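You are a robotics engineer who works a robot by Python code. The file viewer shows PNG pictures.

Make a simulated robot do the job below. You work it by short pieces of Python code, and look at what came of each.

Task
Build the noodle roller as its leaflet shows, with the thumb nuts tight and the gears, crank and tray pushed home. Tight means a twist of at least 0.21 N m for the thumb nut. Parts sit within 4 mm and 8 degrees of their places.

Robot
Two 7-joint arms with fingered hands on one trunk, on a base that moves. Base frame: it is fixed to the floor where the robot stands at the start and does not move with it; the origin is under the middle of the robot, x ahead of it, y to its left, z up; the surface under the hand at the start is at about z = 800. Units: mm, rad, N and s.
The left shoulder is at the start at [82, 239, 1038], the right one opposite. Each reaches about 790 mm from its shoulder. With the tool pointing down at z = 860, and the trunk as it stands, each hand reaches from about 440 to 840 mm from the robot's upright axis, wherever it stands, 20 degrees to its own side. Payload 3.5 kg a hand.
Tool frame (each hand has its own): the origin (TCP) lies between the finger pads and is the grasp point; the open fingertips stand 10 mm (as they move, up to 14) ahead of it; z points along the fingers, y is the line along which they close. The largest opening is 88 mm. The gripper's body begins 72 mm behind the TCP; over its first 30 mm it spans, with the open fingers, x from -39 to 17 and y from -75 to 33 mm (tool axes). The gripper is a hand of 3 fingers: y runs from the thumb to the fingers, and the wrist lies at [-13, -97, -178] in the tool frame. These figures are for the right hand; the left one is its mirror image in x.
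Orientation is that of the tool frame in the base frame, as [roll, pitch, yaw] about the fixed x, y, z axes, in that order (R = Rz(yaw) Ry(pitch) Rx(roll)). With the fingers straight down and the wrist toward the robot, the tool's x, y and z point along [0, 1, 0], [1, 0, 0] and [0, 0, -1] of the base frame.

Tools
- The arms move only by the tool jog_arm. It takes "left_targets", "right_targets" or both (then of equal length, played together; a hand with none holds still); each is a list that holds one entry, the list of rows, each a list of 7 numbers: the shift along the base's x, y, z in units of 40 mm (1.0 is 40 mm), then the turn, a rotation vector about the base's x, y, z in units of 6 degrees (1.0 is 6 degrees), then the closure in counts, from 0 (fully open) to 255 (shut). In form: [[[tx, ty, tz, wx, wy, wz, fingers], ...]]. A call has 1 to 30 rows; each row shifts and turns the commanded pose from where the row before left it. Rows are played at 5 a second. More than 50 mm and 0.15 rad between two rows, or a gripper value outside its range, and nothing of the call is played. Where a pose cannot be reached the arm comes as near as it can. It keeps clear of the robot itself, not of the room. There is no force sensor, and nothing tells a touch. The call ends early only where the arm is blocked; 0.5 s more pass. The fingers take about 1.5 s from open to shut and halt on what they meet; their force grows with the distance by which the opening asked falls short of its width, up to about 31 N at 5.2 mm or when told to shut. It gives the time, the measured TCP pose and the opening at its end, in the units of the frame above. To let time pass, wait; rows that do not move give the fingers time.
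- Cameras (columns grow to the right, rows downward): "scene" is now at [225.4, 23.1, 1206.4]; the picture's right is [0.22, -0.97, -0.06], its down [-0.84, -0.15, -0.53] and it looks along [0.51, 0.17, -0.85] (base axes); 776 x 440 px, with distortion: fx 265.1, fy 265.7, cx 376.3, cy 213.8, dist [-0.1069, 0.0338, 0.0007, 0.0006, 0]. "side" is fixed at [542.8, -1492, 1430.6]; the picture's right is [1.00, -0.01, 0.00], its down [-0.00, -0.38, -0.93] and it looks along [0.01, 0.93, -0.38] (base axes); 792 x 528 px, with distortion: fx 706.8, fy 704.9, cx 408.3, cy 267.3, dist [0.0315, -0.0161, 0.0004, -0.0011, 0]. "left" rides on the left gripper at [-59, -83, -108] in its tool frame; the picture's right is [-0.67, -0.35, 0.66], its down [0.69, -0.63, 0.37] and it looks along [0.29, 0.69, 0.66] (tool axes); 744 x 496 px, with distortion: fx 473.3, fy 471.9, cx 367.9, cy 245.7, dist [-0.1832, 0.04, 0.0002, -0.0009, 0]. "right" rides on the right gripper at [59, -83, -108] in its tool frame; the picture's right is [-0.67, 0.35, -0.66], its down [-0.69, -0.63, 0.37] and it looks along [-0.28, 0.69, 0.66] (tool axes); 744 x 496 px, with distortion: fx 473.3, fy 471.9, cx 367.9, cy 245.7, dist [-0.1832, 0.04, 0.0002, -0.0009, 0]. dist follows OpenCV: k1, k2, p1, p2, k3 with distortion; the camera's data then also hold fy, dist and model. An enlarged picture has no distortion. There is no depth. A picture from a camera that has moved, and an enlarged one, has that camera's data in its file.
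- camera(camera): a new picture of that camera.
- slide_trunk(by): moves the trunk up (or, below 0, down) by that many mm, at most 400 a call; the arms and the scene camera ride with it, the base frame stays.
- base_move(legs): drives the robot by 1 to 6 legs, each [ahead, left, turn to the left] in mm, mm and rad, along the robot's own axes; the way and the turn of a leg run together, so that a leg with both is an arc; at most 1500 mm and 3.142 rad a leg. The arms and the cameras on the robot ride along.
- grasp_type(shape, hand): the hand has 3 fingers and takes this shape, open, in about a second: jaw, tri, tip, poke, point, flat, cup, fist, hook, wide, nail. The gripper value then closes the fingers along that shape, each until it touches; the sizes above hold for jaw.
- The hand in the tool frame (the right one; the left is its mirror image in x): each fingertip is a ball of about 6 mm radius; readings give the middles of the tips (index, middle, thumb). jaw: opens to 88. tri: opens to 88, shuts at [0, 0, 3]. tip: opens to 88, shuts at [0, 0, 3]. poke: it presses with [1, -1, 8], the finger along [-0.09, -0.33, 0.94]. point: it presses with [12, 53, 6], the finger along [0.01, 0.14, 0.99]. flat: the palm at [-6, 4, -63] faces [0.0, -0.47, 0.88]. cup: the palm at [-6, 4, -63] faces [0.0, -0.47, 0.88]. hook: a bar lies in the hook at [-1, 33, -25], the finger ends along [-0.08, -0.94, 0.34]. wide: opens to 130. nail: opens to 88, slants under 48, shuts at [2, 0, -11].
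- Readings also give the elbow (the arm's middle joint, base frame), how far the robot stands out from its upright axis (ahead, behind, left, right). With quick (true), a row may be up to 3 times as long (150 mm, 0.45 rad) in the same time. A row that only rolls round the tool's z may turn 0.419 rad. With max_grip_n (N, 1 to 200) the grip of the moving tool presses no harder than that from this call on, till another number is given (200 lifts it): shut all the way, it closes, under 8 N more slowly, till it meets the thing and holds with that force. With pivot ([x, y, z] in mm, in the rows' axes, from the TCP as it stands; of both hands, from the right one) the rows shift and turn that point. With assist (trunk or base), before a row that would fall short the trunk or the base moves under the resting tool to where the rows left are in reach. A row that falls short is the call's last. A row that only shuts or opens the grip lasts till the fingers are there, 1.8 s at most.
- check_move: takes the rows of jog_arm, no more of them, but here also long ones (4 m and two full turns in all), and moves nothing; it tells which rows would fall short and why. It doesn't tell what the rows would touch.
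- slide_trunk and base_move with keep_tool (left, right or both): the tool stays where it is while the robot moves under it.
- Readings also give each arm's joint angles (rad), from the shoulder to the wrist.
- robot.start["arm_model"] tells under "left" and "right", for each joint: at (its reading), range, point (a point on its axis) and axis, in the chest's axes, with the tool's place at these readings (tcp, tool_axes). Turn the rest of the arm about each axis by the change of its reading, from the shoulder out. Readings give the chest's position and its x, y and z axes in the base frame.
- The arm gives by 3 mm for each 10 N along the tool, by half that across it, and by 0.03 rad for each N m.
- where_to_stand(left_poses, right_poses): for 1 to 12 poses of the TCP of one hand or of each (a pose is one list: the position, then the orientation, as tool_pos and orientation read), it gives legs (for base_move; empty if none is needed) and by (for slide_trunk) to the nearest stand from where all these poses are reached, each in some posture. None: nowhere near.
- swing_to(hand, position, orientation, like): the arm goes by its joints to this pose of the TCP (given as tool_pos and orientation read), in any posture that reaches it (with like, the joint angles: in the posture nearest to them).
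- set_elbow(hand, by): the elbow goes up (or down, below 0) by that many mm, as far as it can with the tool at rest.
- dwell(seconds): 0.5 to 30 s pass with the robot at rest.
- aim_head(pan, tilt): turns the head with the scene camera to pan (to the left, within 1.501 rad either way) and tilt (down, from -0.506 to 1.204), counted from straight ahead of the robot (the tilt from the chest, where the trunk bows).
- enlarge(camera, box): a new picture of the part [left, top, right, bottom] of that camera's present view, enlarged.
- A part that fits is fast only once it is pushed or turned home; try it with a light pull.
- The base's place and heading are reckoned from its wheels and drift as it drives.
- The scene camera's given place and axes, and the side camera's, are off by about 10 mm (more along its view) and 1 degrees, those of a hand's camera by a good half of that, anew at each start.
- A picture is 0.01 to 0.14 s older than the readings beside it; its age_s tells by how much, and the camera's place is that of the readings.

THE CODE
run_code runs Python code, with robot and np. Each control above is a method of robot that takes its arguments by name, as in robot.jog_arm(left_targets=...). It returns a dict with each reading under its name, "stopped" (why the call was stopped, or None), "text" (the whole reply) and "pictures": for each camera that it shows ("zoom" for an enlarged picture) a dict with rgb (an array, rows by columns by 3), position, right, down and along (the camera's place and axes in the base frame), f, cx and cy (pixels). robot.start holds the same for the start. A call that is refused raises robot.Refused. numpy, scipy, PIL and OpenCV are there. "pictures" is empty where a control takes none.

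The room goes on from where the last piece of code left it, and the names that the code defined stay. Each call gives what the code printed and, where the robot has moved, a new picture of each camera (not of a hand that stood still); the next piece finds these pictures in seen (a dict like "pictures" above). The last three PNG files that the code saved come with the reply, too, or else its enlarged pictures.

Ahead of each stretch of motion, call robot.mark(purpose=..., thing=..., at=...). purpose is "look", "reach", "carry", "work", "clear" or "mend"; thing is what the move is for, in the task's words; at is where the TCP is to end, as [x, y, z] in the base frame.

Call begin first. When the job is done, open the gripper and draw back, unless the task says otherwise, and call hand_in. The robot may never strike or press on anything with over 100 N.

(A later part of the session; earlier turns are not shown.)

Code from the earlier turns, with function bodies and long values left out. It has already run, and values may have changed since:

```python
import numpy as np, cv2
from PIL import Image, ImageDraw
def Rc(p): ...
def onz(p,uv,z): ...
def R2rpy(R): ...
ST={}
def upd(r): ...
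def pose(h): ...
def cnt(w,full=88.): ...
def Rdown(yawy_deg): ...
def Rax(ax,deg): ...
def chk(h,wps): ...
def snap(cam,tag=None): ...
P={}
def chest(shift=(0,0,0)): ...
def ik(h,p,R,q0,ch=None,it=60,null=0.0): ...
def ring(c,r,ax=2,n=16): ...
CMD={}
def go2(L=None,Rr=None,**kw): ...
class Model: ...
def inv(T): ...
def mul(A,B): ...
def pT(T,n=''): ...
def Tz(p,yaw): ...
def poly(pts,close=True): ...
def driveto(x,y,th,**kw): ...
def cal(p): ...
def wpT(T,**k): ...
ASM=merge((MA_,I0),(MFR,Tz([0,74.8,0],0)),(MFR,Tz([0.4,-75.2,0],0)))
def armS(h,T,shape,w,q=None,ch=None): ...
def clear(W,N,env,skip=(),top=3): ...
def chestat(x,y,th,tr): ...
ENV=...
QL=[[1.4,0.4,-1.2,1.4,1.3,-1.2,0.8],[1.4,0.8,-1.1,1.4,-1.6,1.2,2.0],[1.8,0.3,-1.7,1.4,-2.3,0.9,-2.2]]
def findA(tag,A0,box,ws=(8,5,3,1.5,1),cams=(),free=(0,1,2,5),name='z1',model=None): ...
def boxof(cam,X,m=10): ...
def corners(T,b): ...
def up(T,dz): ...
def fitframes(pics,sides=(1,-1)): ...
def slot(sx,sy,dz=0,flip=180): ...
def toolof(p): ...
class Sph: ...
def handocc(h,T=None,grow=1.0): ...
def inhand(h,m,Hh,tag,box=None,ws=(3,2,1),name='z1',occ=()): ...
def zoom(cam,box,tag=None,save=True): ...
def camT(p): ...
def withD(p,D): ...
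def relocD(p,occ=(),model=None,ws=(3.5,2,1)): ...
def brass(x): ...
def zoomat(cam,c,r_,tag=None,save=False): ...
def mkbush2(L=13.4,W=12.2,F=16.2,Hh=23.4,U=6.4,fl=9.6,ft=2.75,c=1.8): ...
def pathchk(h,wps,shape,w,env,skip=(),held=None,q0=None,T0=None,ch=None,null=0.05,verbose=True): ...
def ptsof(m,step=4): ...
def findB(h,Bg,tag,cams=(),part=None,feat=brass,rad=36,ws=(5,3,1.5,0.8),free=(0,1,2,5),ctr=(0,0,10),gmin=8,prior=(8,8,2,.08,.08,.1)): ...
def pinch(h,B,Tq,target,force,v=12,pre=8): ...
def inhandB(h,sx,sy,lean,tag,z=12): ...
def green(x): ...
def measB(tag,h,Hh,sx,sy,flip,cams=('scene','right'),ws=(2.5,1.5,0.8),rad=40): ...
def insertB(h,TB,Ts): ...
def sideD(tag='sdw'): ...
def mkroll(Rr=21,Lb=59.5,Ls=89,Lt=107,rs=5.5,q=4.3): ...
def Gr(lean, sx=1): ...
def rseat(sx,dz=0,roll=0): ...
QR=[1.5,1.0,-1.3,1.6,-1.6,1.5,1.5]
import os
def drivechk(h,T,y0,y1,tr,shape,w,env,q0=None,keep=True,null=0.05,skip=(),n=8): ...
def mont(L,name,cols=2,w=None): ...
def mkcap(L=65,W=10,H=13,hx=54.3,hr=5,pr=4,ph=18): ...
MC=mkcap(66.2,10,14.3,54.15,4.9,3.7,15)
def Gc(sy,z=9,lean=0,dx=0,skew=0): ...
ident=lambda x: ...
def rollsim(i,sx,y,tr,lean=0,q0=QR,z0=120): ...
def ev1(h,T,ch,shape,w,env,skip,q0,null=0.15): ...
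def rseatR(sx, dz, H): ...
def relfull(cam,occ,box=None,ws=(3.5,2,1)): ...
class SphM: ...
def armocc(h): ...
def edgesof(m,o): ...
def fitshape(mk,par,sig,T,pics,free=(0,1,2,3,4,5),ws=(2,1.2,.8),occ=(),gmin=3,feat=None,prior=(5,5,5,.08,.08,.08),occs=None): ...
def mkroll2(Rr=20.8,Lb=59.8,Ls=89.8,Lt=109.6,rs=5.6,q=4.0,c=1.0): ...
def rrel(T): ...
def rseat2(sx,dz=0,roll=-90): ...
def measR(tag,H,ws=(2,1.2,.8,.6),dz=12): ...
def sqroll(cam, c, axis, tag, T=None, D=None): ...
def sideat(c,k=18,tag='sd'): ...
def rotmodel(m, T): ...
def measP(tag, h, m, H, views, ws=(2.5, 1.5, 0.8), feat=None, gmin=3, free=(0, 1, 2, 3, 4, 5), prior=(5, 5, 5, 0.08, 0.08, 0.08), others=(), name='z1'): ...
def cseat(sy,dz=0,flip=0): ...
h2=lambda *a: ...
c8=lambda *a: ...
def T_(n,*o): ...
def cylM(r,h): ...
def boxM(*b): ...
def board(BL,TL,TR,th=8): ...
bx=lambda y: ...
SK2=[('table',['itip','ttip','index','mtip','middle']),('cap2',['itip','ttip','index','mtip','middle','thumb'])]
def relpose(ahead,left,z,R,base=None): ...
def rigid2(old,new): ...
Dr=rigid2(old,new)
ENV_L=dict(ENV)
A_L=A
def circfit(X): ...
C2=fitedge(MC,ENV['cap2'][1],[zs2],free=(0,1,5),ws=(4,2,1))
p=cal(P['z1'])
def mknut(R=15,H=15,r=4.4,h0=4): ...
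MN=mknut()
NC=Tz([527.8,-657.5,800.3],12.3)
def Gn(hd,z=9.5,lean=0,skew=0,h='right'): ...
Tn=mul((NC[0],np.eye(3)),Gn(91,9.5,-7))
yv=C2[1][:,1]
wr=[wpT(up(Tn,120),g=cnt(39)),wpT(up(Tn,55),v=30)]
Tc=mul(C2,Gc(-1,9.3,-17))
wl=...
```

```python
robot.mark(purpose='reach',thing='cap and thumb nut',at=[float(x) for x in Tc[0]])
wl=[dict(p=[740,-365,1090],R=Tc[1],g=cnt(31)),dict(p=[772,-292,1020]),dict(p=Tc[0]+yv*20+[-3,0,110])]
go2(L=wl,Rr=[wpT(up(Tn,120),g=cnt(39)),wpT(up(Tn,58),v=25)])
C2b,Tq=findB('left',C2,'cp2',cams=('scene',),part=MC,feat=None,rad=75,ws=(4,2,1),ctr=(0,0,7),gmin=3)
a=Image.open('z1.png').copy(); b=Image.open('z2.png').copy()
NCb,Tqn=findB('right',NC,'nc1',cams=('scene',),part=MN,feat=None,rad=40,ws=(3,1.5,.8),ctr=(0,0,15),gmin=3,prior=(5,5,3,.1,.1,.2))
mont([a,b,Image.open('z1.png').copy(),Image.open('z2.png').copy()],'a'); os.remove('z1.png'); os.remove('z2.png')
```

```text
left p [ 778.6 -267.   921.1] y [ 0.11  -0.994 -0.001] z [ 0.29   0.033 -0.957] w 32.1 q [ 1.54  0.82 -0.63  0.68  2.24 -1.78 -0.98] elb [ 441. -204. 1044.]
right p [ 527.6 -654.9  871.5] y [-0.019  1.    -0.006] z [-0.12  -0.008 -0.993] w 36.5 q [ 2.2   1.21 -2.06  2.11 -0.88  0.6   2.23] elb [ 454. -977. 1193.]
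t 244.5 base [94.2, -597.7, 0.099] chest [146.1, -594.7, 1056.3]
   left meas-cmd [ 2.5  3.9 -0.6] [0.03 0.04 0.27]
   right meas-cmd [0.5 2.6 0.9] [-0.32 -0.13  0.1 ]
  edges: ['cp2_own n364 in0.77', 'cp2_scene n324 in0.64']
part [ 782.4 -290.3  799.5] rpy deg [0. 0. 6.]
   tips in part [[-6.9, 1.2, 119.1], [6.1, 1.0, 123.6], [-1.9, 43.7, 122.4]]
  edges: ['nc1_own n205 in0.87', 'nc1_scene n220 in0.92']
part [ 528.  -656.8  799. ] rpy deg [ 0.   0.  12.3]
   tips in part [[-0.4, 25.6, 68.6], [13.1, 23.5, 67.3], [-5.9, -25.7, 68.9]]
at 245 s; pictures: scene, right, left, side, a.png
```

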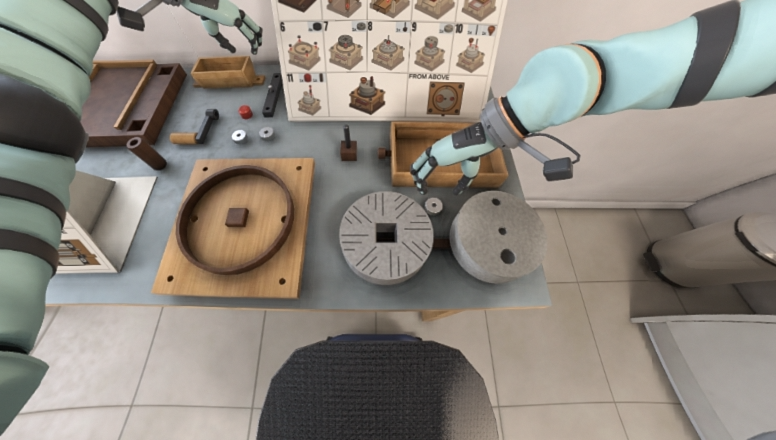

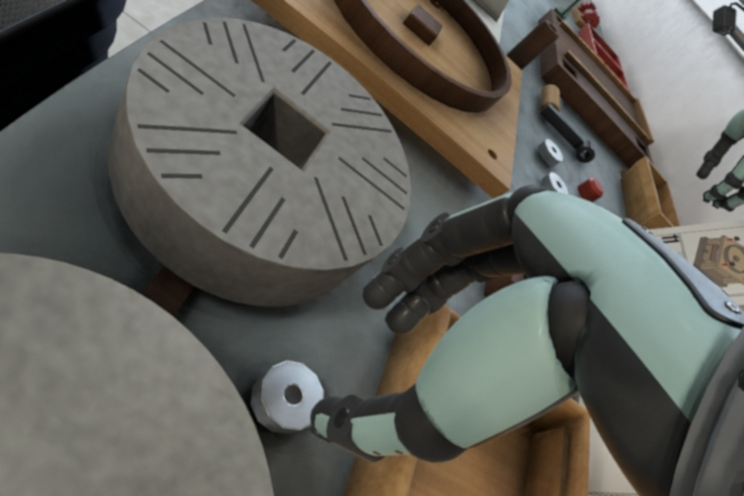

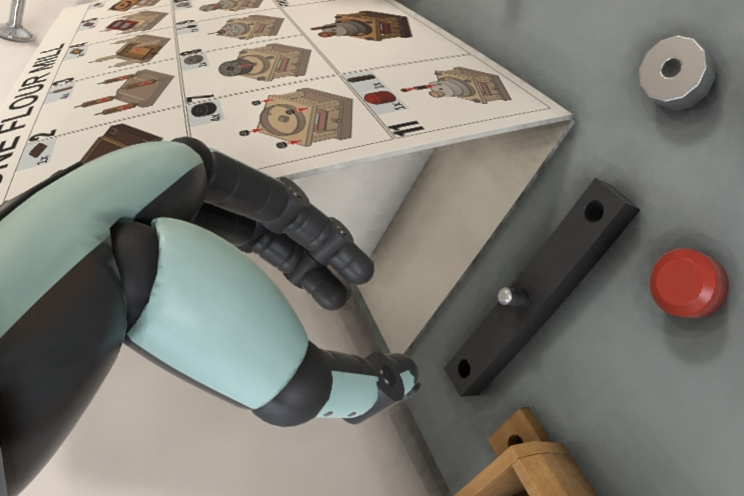

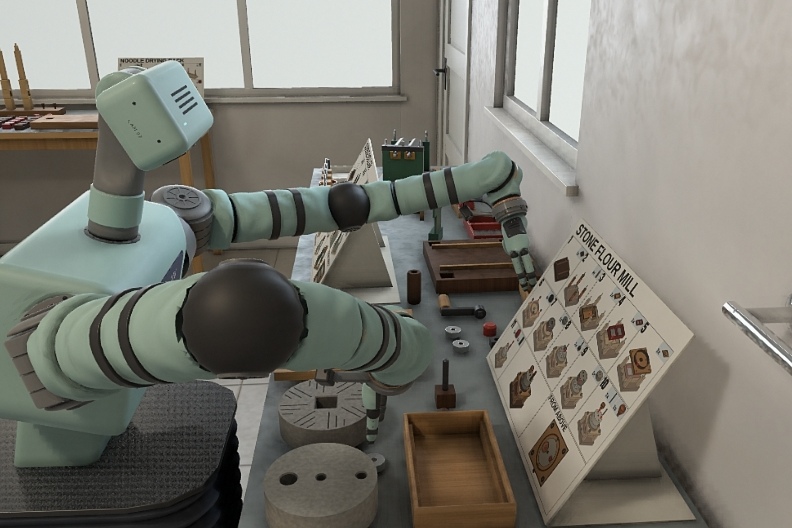

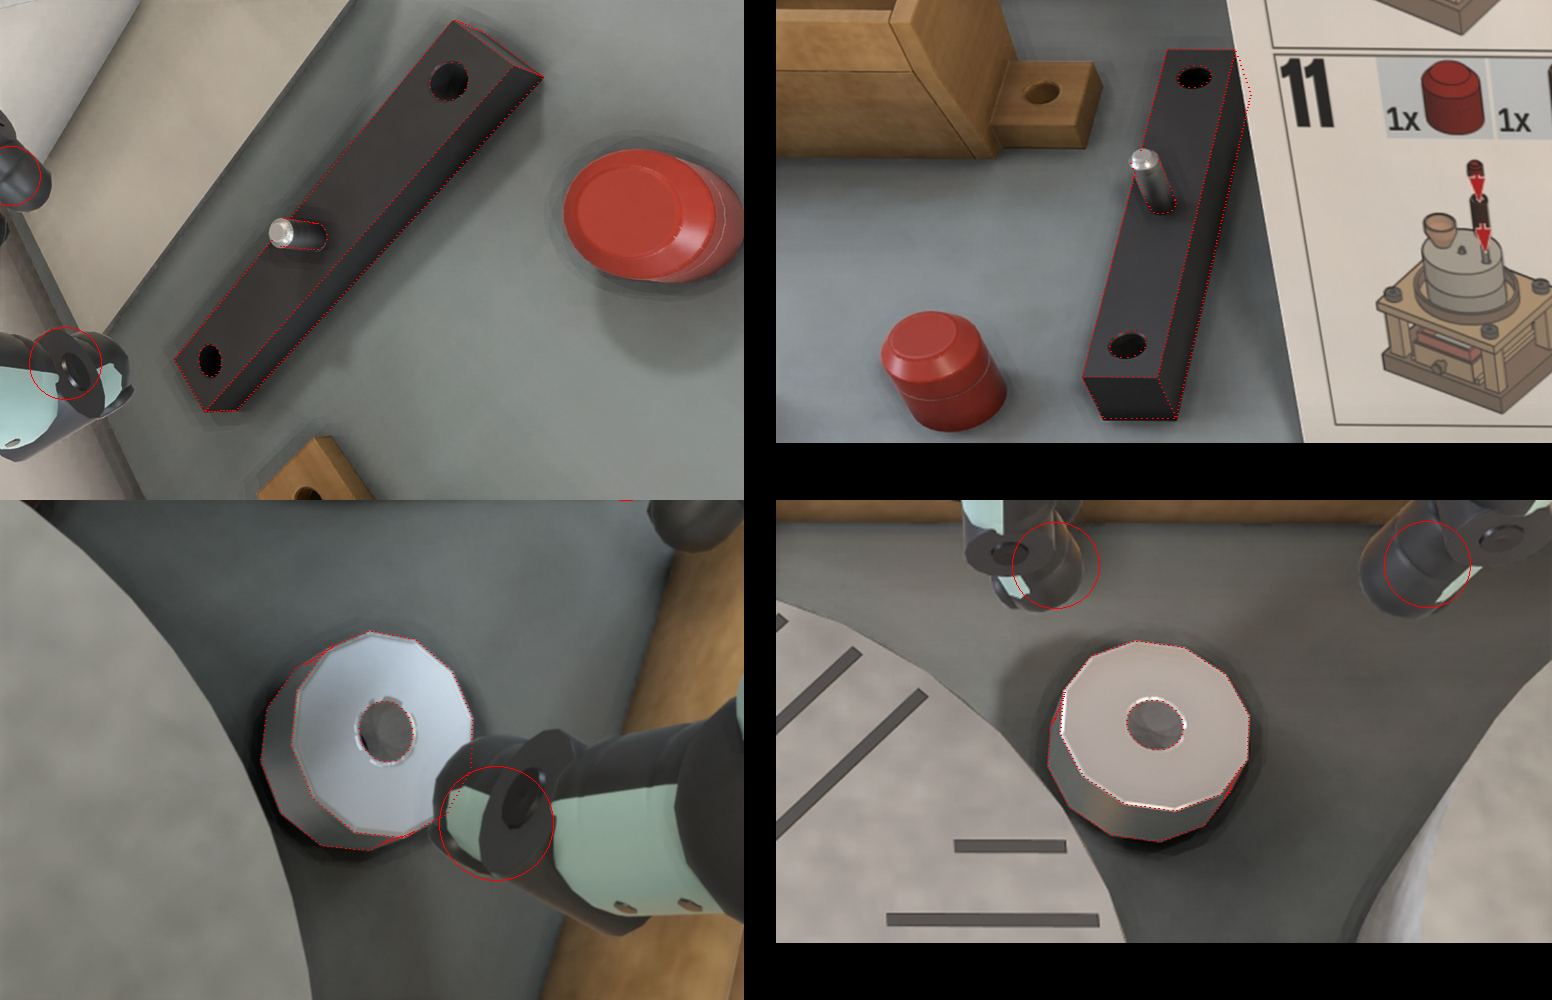

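```python
def tipmid(h,Tq):
    tp=np.array(ST[h+'_fingertips'])@Tq[1].T+Tq[0]; return (tp[2]+(tp[0]+tp[1])/2)/2 if ST[h+'_shape']!='tip' else (tp[0]+tp[2])/2
dl=C2b[0]+[0,0,9.3+33]-tipmid('left',Tq); dr=NCb[0]+[0,0,9.5+22]-tipmid('right',Tqn); print(dl,dr)
go2(L=[dict(d=[dl[0]*.6,dl[1]*.45,-50],v=26),dict(d=[dl[0]*.4,dl[1]*.55,dl[2]+50],v=17)],Rr=[dict(d=dr,n=4)])
C2b,Tq=findB('left',C2b,'cp2',cams=('scene',),part=MC,feat=None,rad=75,ws=(3,2,1),ctr=(0,0,7),gmin=3)
a=Image.open('z1.png').copy(); b=Image.open('z2.png').copy()
NCb,Tqn=findB('right',NCb,'nc1',cams=('scene',),part=MN,feat=None,rad=40,ws=(3,1.5,.8),ctr=(0,0,15),gmin=3,prior=(5,5,3,.1,.1,.2))
mont([a,b,Image.open('z1.png').copy(),Image.open('z2.png').copy()],'a'); os.remove('z1.png'); os.remove('z2.png')
dl=C2b[0]+[0,0,9.3]-tipmid('left',Tq); dr=NCb[0]+[0,0,9.5]-tipmid('right',Tqn); print(dl,dr)
```

```text
[  3.513 -22.168 -79.538] [ -0.36    0.544 -36.923]
left p [ 779.5 -290.6  842.1] y [ 0.11  -0.994 -0.001] z [ 0.29   0.033 -0.957] w 32.1 q [ 1.42  0.76 -0.68  0.72  2.17 -1.58 -1.09] elb [ 439. -212. 1008.]
right p [ 527.5 -655.2  836. ] y [-0.019  1.    -0.005] z [-0.12  -0.007 -0.993] w 36.5 q [ 2.12  1.16 -2.09  2.09 -0.9   0.51  2.23] elb [ 469. -972. 1174.]
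t 245.9 base [94.2, -597.8, 0.099] chest [146.3, -596.3, 1056.7]
   left meas-cmd [-0.1  2.4 -0.1] [0.03 0.04 0.27]
   right meas-cmd [0.7 1.8 2.3] [-0.26 -0.13  0.1 ]
  edges: ['cp2_own n321 in0.63', 'cp2_scene n255 in0.55']
part [ 782.1 -290.9  800.6] rpy deg [0.  0.  6.1]
   tips in part [[-6.0, -22.9, 39.7], [7.0, -23.2, 44.1], [-0.9, 19.5, 42.9]]
  edges: ['nc1_own n133 in0.73', 'nc1_scene n224 in0.91']
part [ 528.1 -656.8  798.8] rpy deg [ 0.   0.  12.2]
   tips in part [[-0.4, 25.0, 32.6], [13.1, 23.0, 31.4], [-5.7, -26.3, 33.0]]
[  0.009   1.762 -33.119] [ -0.549   1.081 -23.005]
at 246 s; pictures: scene, right, left, side, a.png
```

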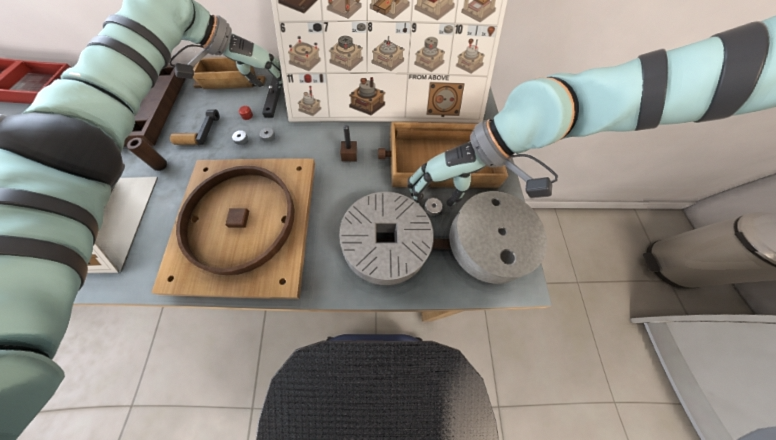

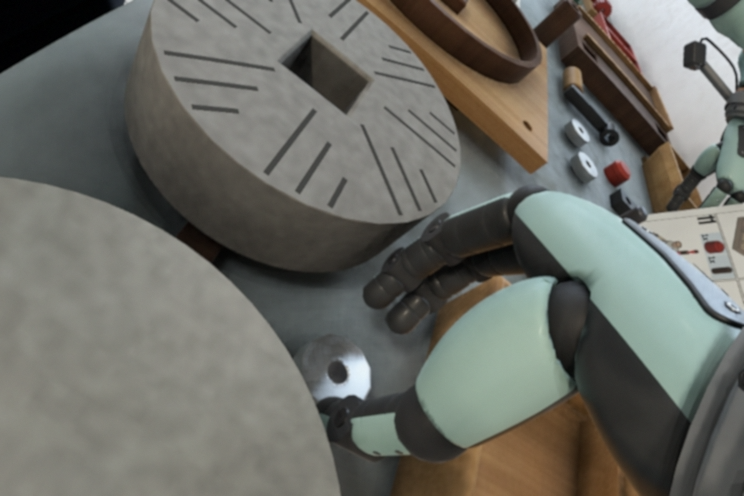

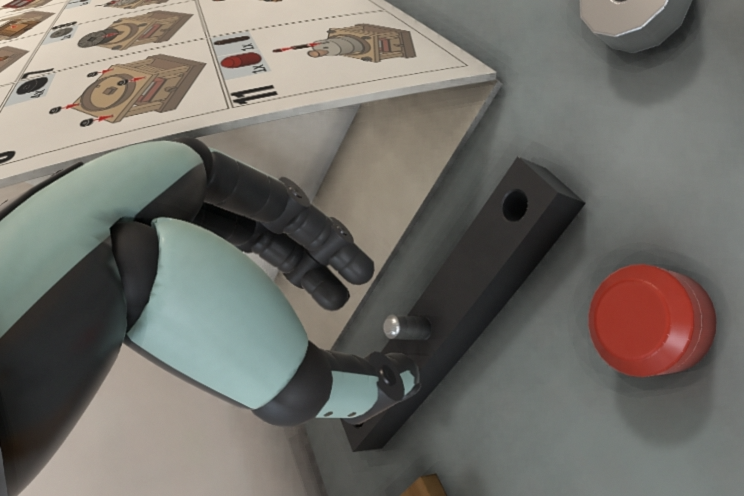

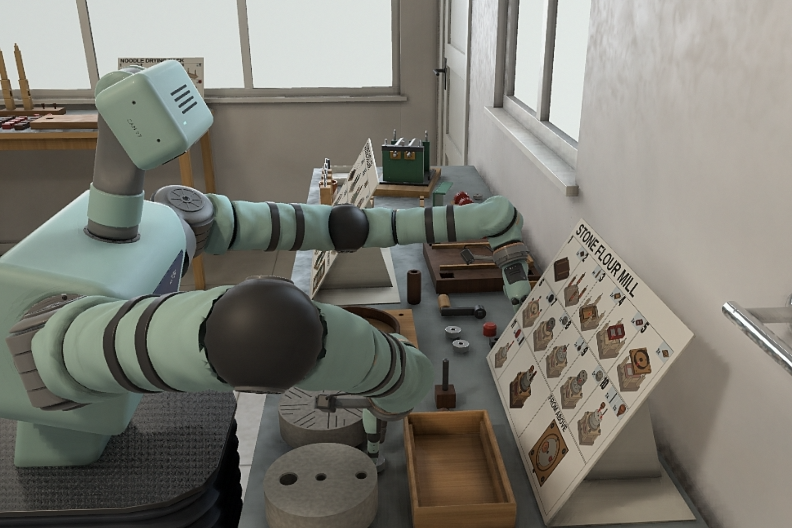

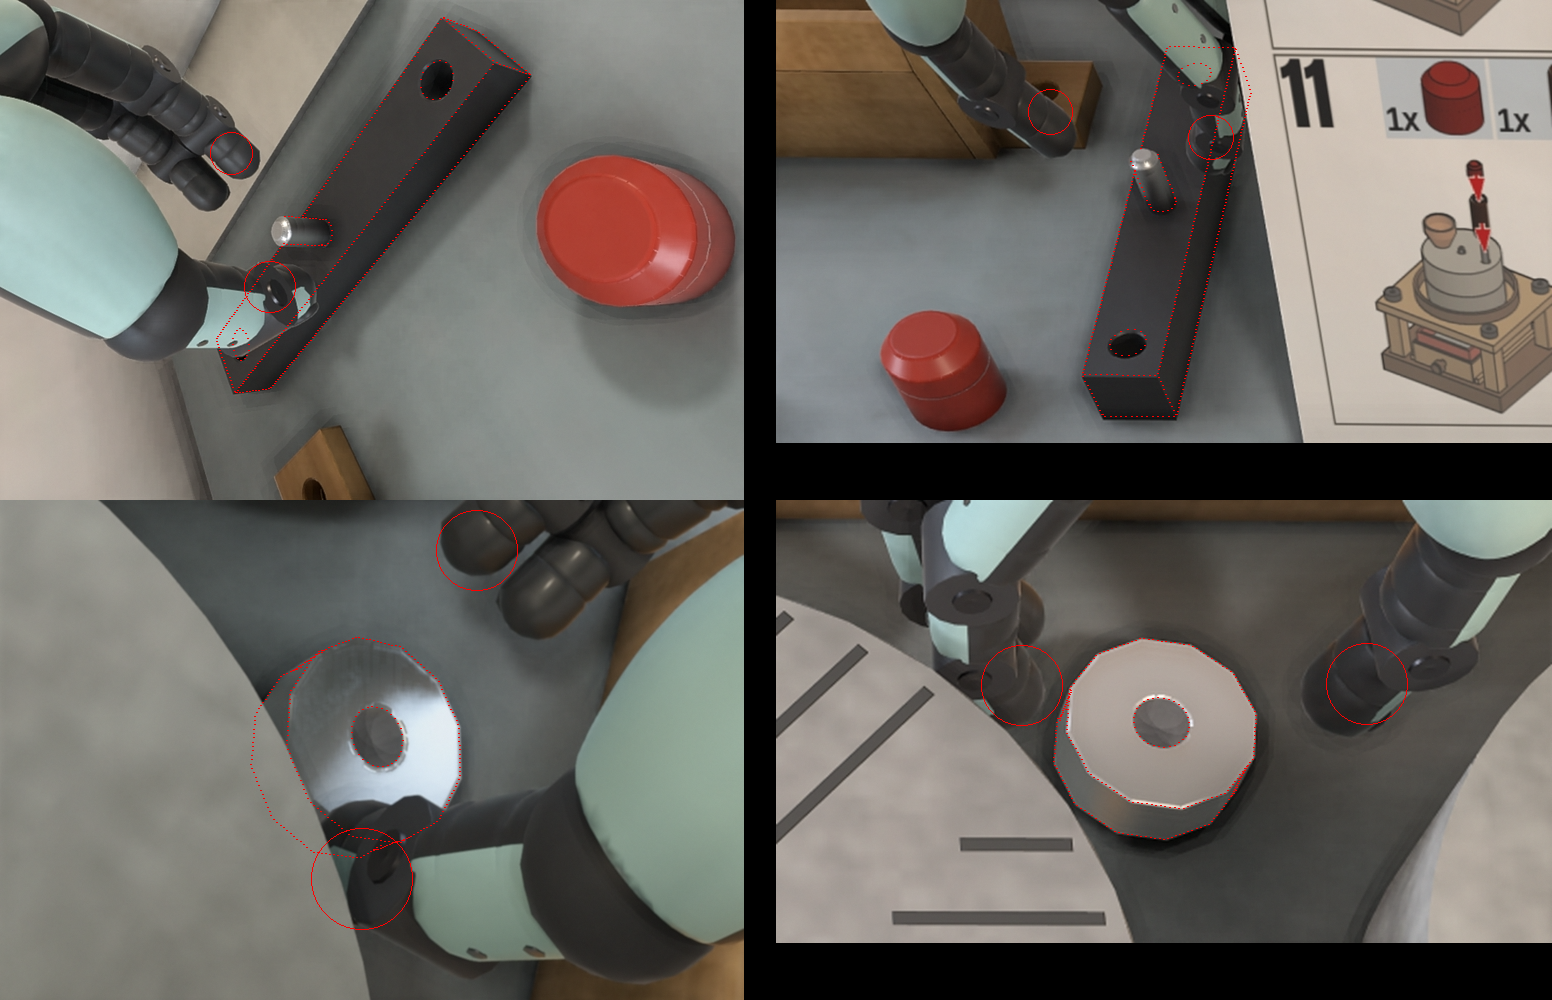

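```python
go2(L=[dict(d=[0,1.2,-12],v=12),dict(d=[0,0,-19],v=10),dict(g=255,gnow=True)],Rr=[dict(d=[-0.5,0,-8],v=12),dict(d=[0,0,-14],v=7),dict(g=255,gnow=True)],max_grip_n=16); print(ST['left_fingertips'],ST['right_fingertips'])
HC=mul(inv(toolof(snap('left'))),C2b); HN=mul(inv(toolof(snap('right'))),NCb)
robot.mark(purpose='carry',thing='cap and thumb nut',at=[554,863,946])
go2(L=[dict(d=[0,0,10],v=10),dict(d=yv*8+[0,0,22],v=24),dict(d=yv*12+[-3,0,45],v=24)],Rr=[dict(d=[0,0,10],v=10),dict(d=[0,0,66],v=22)]); print(ST['left_fingertips'],ST['right_fingertips'])
HC=inhand('left',MC,HC,'cph',box=[200,120,660,496],name='z1'); HN=inhand('right',MN,HN,'nh',box=[290,250,470,400],name='z2',ws=(3,2,1,.6))
```

```text
left p [ 779.5 -290.9  813. ] y [ 0.108 -0.994  0.004] z [ 0.29   0.027 -0.957] w 19.3 q [ 1.39  0.72 -0.66  0.67  2.14 -1.54 -1.17] elb [ 439. -219.  988.]
right p [ 527.6 -655.5  812.8] y [-0.019  1.    -0.005] z [-0.12  -0.007 -0.993] w 24.3 q [ 2.06  1.13 -2.09  2.07 -0.9   0.46  2.22] elb [ 474. -966. 1161.]
t 248.2 base [94.1, -597.8, 0.099] chest [144.4, -596.4, 1056.9]
   left meas-cmd [-0.1  0.9  1.8] [-0.25  0.01  0.19]
   right meas-cmd [1.3 1.5 1.1] [-0.26 -0.13  0.1 ]
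[[-4.3, 14.5, 3.7], [9.5, 15.3, 3.0], [-0.5, -17.5, 2.3]] [[5.5, 17.4, 2.7], [-9.5, 17.6, 3.5], [0.6, -18.1, 1.9]]
left p [ 774.2 -268.4  886.8] y [ 0.11  -0.994 -0.002] z [ 0.29   0.034 -0.957] w 15.7 q [ 1.47  0.82 -0.63  0.73  2.22 -1.7  -1.02] elb [ 437. -201. 1023.]
right p [ 525.8 -655.8  888.9] y [-0.017  1.    -0.006] z [-0.12  -0.008 -0.993] w 24.3 q [ 2.23  1.23 -2.05  2.11 -0.87  0.64  2.23] elb [ 448. -985. 1199.]
t 249.6 base [94.1, -597.7, 0.099] chest [145.6, -595.5, 1057.6]
   left meas-cmd [-0.3  3.6 -1.4] [0.08 0.05 0.29]
   right meas-cmd [-0.5  1.2  1.2] [-0.32 -0.13 -0.01]
[[-5.5, 11.2, 2.7], [8.7, 13.2, 1.9], [-0.1, -15.9, 1.6]] [[5.5, 17.4, 2.7], [-9.5, 17.6, 3.5], [0.6, -18.1, 1.9]]
  edges: ['cph n282 in0.78']
t=249.6 in hand [-3.1 -4.9 13. ] rpy deg [-178.7  -21.6    3.4]
   world [ 774.6 -265.4  876.1] rpy deg [2.4 4.9 2.9]
   tips in part [[-5.1, -16.0, 9.4], [7.9, -17.0, 15.5], [-2.0, 11.4, 11.2]]
  edges: ['nh n161 in0.89']
t=249.6 in hand [-2.6  3.7 15.6] rpy deg [179.2   5.6 168.7]
   world [ 528.5 -654.1  872.2] rpy deg [ 0.3  1.1 12.2]
   tips in part [[-4.0, 14.8, 13.5], [10.6, 12.1, 11.3], [-6.1, -21.0, 14.0]]
at 250 s; pictures: scene, right, left, side, z1.png, z2.png
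```

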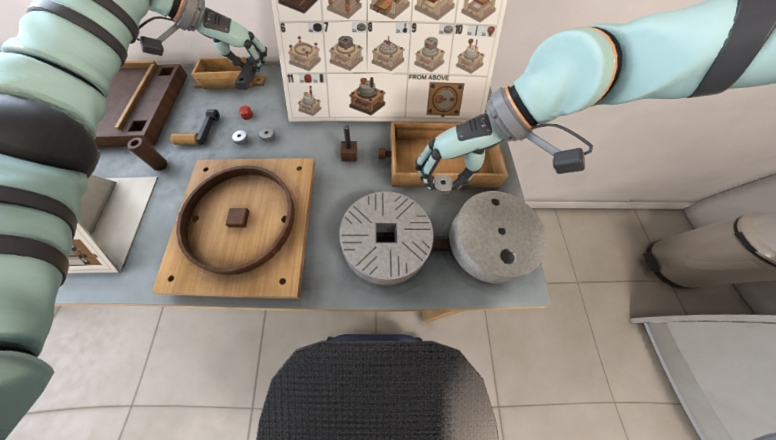

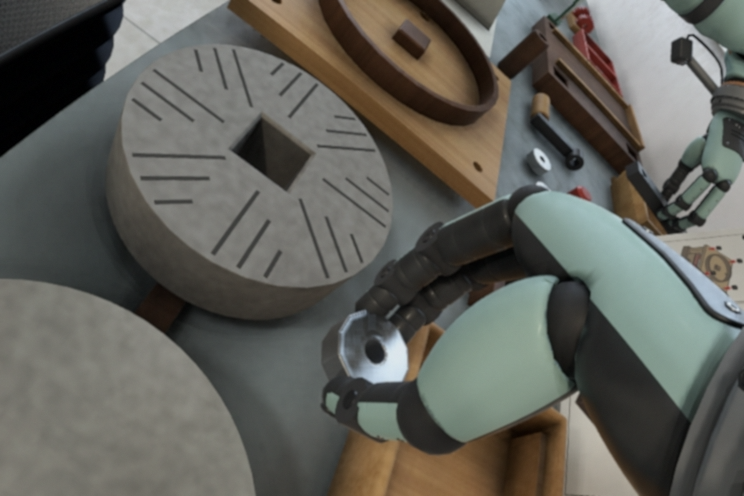

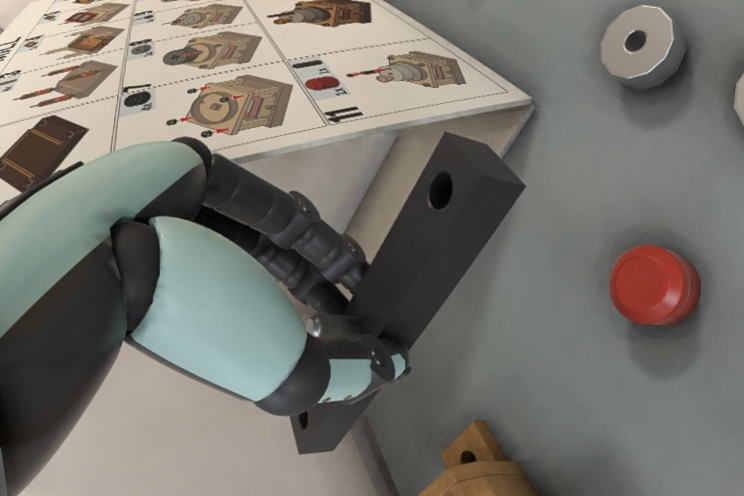

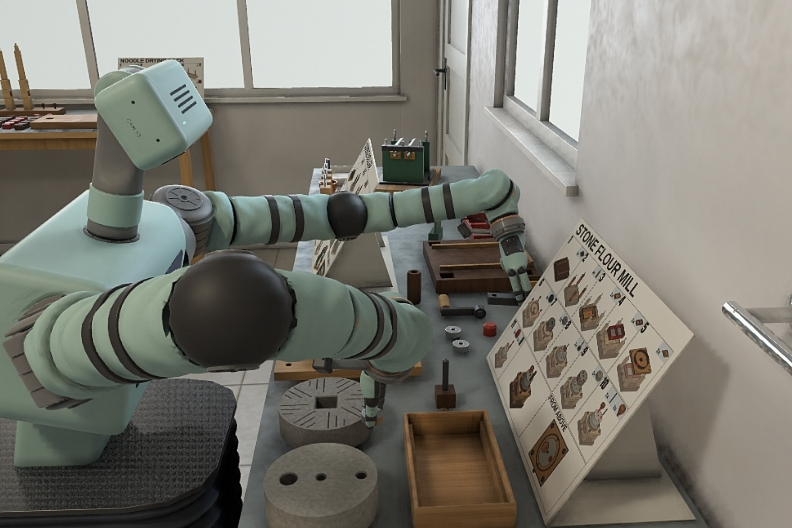

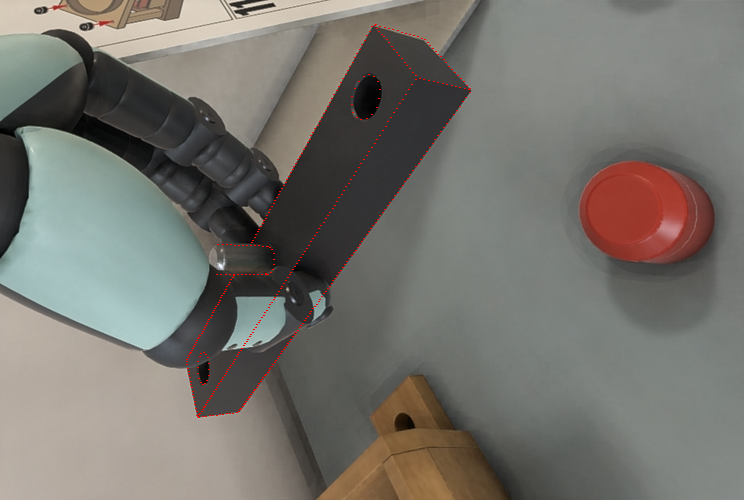

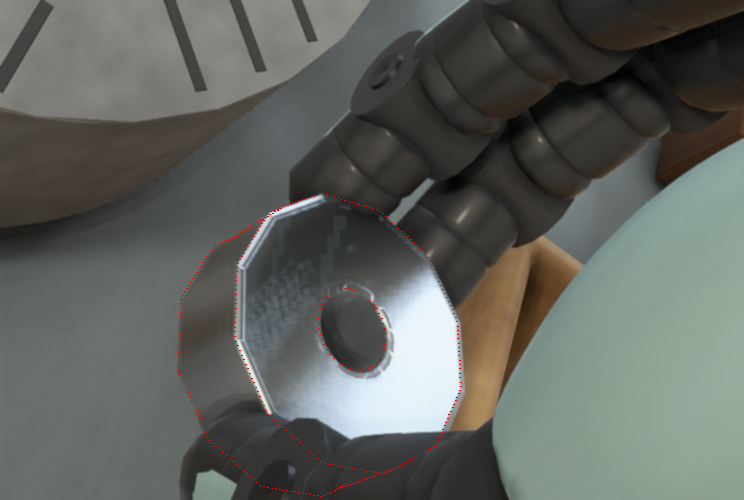

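```python
def turnrange(h,p,ch,q0,hd0,step=10,null=0.3,minm=0.06):
    q,e,m,el=ik(h,p,Rdown(hd0),q0,ch,it=50,null=null)
    if e>1: return None
    out=[]
    for sg in(-1,1):
        qq=q.copy(); hd=hd0
        for k in range(40):
            q2,e,m,el=ik(h,p,Rdown(hd+sg*step),qq,ch,it=18,null=null)
            if e>1 or m<minm or np.abs(q2-qq).max()>0.6: break
            qq=q2; hd+=sg*step
        out.append(hd)
    return out
RODS={'FL':(-54,74.8),'BL':(54,74.8),'FR':(-54,-74.8),'BR':(54,-74.8)}
mir=lambda q:q
for y in(700,820,940):
  for tr in(16,100):
    ch=chestat(bx(y),y,.078,tr)
    for nm,(a,b) in RODS.items():
        p=mul(A_L,Tz([a,b,135],0))[0]
        print(y,tr,nm,'R+',turnrange('right',p,ch,QR,130),'R-',turnrange('right',p,ch,QL[0],60),'| L+',turnrange('left',p,ch,QR,-130),'L-',turnrange('left',p,ch,QL[0],-60))
```

```text
700 16 FL R+ [80, 140] R- [-50, 140] | L+ [-390, -60] L- [-110, 70]
700 16 BL R+ None R- [-30, 90] | L+ None L- [-120, 80]
700 16 FR R+ [80, 420] R- [-50, 140] | L+ [-410, -70] L- [-130, 60]
700 16 BR R+ [60, 140] R- [-70, 130] | L+ None L- [-120, 70]
700 100 FL R+ [80, 130] R- [-50, 130] | L+ [-400, -60] L- [-130, 60]
700 100 BL R+ None R- [-20, 80] | L+ None L- [-100, 90]
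700 100 FR R+ [80, 420] R- [-50, 150] | L+ [-410, -70] L- [-150, 60]
700 100 BR R+ None R- [-70, 120] | L+ None L- [-100, 70]
820 16 FL R+ [80, 200] R- [-50, 140] | L+ [-400, -70] L- [-130, 60]
820 16 BL R+ None R- [-70, 120] | L+ None L- [-100, 80]
820 16 FR R+ [70, 410] R- [-50, 120] | L+ [-150, -80] L- [-150, 50]
820 16 BR R+ [50, 160] R- [-70, 120] | L+ None L- [-90, 30]
820 100 FL R+ [80, 170] R- [-50, 160] | L+ [-170, -70] L- [-140, 60]
820 100 BL R+ None R- [-60, 100] | L+ None L- [-90, 60]
820 100 FR R+ [70, 410] R- [-40, 140] | L+ [-140, -80] L- [-140, 60]
820 100 BR R+ [50, 130] R- [-70, 130] | L+ None L- [-70, 20]
940 16 FL R+ [70, 400] R- [-60, 120] | L+ [-140, -70] L- [-140, 60]
940 16 BL R+ [50, 130] R- [-70, 120] | L+ None L- [-80, 30]
940 16 FR R+ [50, 390] R- [-50, 100] | L+ None L- [-100, 20]
940 16 BR R+ [40, 150] R- [-80, 100] | L+ None L- None
940 100 FL R+ [70, 410] R- [-50, 140] | L+ None L- [-120, 60]
940 100 BL R+ None R- [-80, 110] | L+ None L- [-60, 20]
940 100 FR R+ [50, 390] R- [-50, 120] | L+ None L- [-90, 10]
940 100 BR R+ None R- [-80, 120] | L+ None L- None
at 250 s; pictures: none, as the robot has not moved
```

```python
s=cal(P['sR']); 
def edgefit(s,cols,vguess):
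    X=[]
    for u_ in cols:
        v0=vguess(u_); g=s['rgb'][int(v0)-8:int(v0)+9,u_-2:u_+3].astype(float).mean(1); f=g[:,0]-g[:,2]; k=np.argmax(np.diff(f)); X.append(onz(s,(u_,int(v0)-8+k+.5),800))
    X=np.array(X); c=np.polyfit(X[:,1],X[:,0],1); print('edge x=%.1f + %.4f*y'%(c[1],c[0]),np.abs(np.polyval(c,X[:,1])-X[:,0]).max().round(1)); return c
cE=edgefit(s,range(40,540,40),lambda u:np.interp(u,[0,200,400,550],[304,307,309,305]))
print('gap',np.polyval(cE,-598)-94-218, 'old slope -0.078 ; table box edge at y=-598:',(ENV['table'][1][0]+ENV['table'][1][1]@[-575,-1400,0]), mul(Dr,A_L)[0])
```

```text
edge x=287.9 + -0.1039*y 0.9
gap 38.01783233053709 old slope -0.078 ; table box edge at y=-598: [ 362.608 -613.871    0.   ] [507.619 807.221 832.529]
at 250 s; pictures: none, as the robot has not moved
```

```python
for k in('nutC','cap2'): del ENV[k]
Rl=CMD['left'][1]; TLc=relpose(565,160,1118,Rax([0,0,1],6)@Rl); TRc=relpose(480,-220,1120,Rax([0,0,1],15)@CMD['right'][1])
wl=[dict(p=[765,-278,960]),dict(p=[755,-300,1040]),dict(p=[725,-365,1100]),wpT(TLc)]; wr=[dict(d=[10,-20,100]),wpT(TRc)]
pathchk('left',wl,'jaw',18,ENV,held=(ptsof(MC),HC),null=0); pathchk('right',wr,'jaw',26,ENV,null=0)
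r1_=chk('left',wl); r2_=chk('right',wr)
go2(L=wl,Rr=wr)
tgtb=mul(Dr,Tz([-17.4,826.9,0],0))[0]; print(tgtb)
for h in('left','right'):
    W,N=armS(h,pose(h),'jaw',20,np.array(ST[h+'_joint angles']),chest()); dv=np.array([-0.11,1,0])/1.006
    print(h,min(clear(W+np.r_[dv*s_,0],N,{'leaflet':ENV['leaflet']},(),1)[0] for s_ in range(0,1400,50)))
```

```text
wp 0 [ 765. -278.  960.] (19.1, 'mleaf', 'middle') (35.0, 'hopper', 'part') m 0.57 e 0 [ 1.57  0.86 -0.64  0.78  2.29 -1.81 -0.87] [ 439. -198. 1057.]
  wp 1 [ 755. -300. 1040.] (27.3, 'leaflet', 'forearm') (34.7, 'mleaf', 'part') m 0.49 e 0 [ 1.72  0.88 -0.67  0.79  2.37 -1.93 -0.69] [ 442. -207. 1099.]
  wp 2 [ 725. -365. 1100.] (51.6, 'leaflet', 'upper') (26.8, 'mleaf', 'part') m 0.45 e 0 [ 1.81  0.9  -0.71  1.01  2.41 -1.93 -0.43] [ 439. -209. 1123.]
  wp 3 [ 641. -383. 1118.] (56.0, 'leaflet', 'upper') (76.2, 'mleaf', 'part') m 0.44 e 0 [ 1.74  1.13 -0.69  1.53  2.42 -1.79 -0.09] [ 396. -153. 1126.]
  wp 0 [ 536. -677.  988.] (40.2, 'stone2', 'ttip')  m 0.42 e 0 [ 2.4   1.35 -1.98  2.02 -0.83  0.99  2.12] [  414. -1004.  1226.]
  wp 1 [ 593. -769. 1120.] (131.1, 'stone2', 'ttip')  m 0.48 e 0 [ 2.49  1.32 -1.93  1.43 -0.97  1.91  1.37] [ 408. -994. 1244.]
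left 4 rows: every row is in reach
left fingertips at the last pose, as now bent (base frame): [[639.0, -396.0, 1114.0], [654.0, -395.0, 1119.0], [639.0, -369.0, 1117.0]]
right 3 rows: every row is in reach
right fingertips at the last pose, as now bent (base frame): [[584.0, -753.0, 1118.0], [597.0, -749.0, 1116.0], [599.0, -786.0, 1118.0]]
left p [ 641.2 -379.6 1117.5] y [ 0.21  -0.978  0.002] z [ 0.287  0.059 -0.956] w 15.3 q [ 1.74  1.14 -0.7   1.54  2.42 -1.78 -0.09] elb [ 393. -152. 1128.]
right p [ 593.3 -769.3 1121.2] y [-0.275  0.961 -0.004] z [-0.121 -0.038 -0.992] w 23.0 q [ 2.47  1.33 -1.9   1.43 -1.    1.92  1.38] elb [ 405. -998. 1246.]
t 252.7 base [94.2, -597.8, 0.099] chest [143.9, -596.6, 1059.6]
   left meas-cmd [ 0.7  3.  -0.5] [-0.14 -0.05  0.06]
   right meas-cmd [-0.2 -0.1  1.2] [-0.27  0.21 -0.01]
[-53.376 821.806   0.   ]
left (64.0, 'leaflet', 'upper')
right (55.6, 'leaflet', 'itip')
at 253 s; pictures: scene, right, left, side
```

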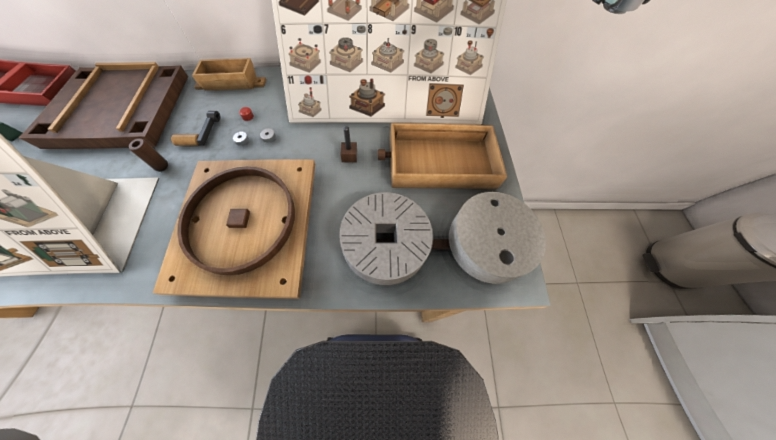

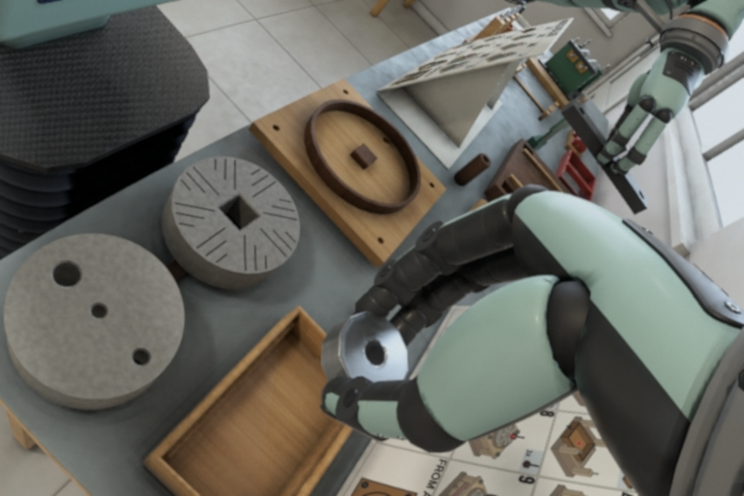

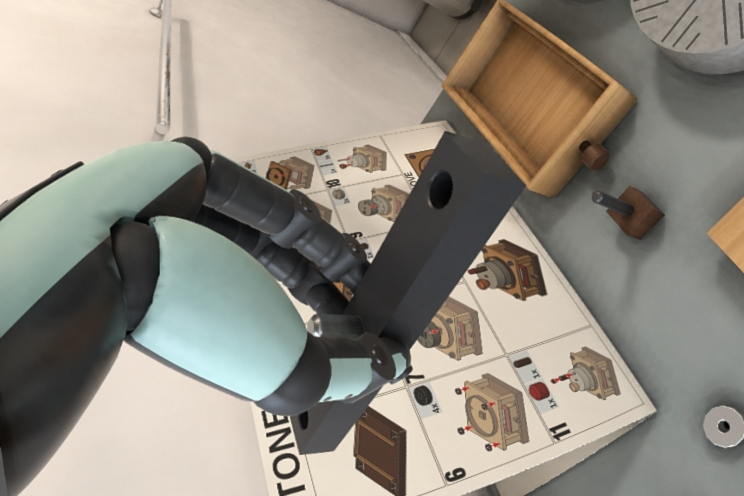

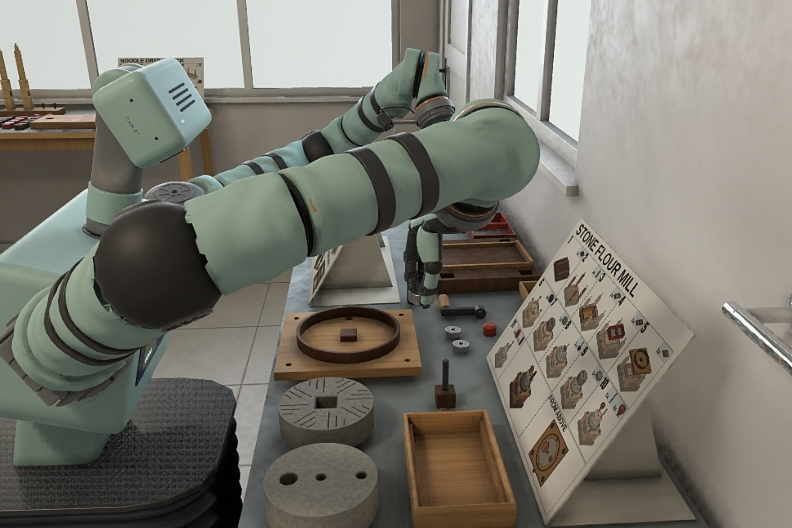

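```python
driveto(-66,822,0.112)
ENV_R=dict(ENV); Ag=mul(Dr,A_L); A=Ag
def refindA(Ag,cams=('left',)):
    global A
    best=None; p=zoom('scene',boxof('scene',corners(Ag,(-135,135,-190,190,-30,135))),'rf',False)
    g=cv2.GaussianBlur(cv2.cvtColor(p['rgb'],cv2.COLOR_RGB2GRAY).astype(np.float32),(0,0),1.5); gm=np.hypot(cv2.Sobel(g,cv2.CV_32F,1,0),cv2.Sobel(g,cv2.CV_32F,0,1)); gm=np.minimum(gm,30); pc=cal(p)
    X,_=ASM.samples((pc['position']-Ag[0])@Ag[1],4); res=[]
    for dx in range(-44,45,4):
        for dy in range(-44,45,4):
            for da in(-3,-1.5,0,1.5,3):
                T=(Ag[0]+[dx,dy,0],Rax([0,0,1],da)@Ag[1]); c=(X@T[1].T+T[0]-pc['position'])@Rc(pc); u_=(c[:,0]/c[:,2]*pc['f']+pc['cx']).astype(int).clip(0,g.shape[1]-1); v_=(c[:,1]/c[:,2]*pc['f']+pc['cy']).astype(int).clip(0,g.shape[0]-1)
                res.append((gm[v_,u_].mean(),dx,dy,da))
    _,dx,dy,da=max(res); print('coarse',sorted(res)[-1],sorted(res)[-8]); A=(Ag[0]+[dx,dy,0],Rax([0,0,1],da)@Ag[1])
    A=findA('rf2',A,boxof('scene',corners(A,(-95,95,-150,150,-30,135))),ws=(4,3,1.5,1),cams=cams); D=mul(A,inv(A_L)); D=(np.r_[D[0][:2],0],D[1])
    for k in ENV: ENV[k]=(ENV[k][0],mul(D,ENV_L[k][1]))
    ENV['asm']=(ASM,A); b=ST['robot x, y, heading']; bl=mul(inv(D),Tz([b[0],b[1],0],np.degrees(b[2]))); print('base in the old frame',bl[0].round(),R2rpy(bl[1])[2].round(3),'gap',round(205.6+(1010-bl[0][1])*.078-bl[0][0]-218))
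    return D
DL=refindA(Ag)
```

```text
left p [ 461.6 1046.5 1116.8] y [ 0.252 -0.968  0.002] z [ 0.282  0.071 -0.957] w 14.5 q [ 1.74  1.14 -0.7   1.54  2.42 -1.78 -0.09] elb [ 201. 1268. 1130.]
right p [ 430.7  655.1 1121.9] y [-0.316  0.949 -0.002] z [-0.12  -0.042 -0.992] w 23.0 q [ 2.47  1.33 -1.9   1.43 -1.    1.92  1.38] elb [ 252.  423. 1241.]
t 259.9 base [-76.5, 805.7, 0.143] chest [-25.8, 808.9, 1058.1]
coarse (np.float32(26.606981), 16, -4, -1.5) (np.float32(25.052755), 12, -4, -3)
  edges: ['rf2_s n1083 in0.63', 'rf2_left n741 in0.74']
A [524.9 805.4 832. ] rpy deg [ 0.  0. -7.]
base in the old frame [-59. 806.   0.] 0.114 gap 62
at 260 s; pictures: scene, right, left, side, z1.png
```

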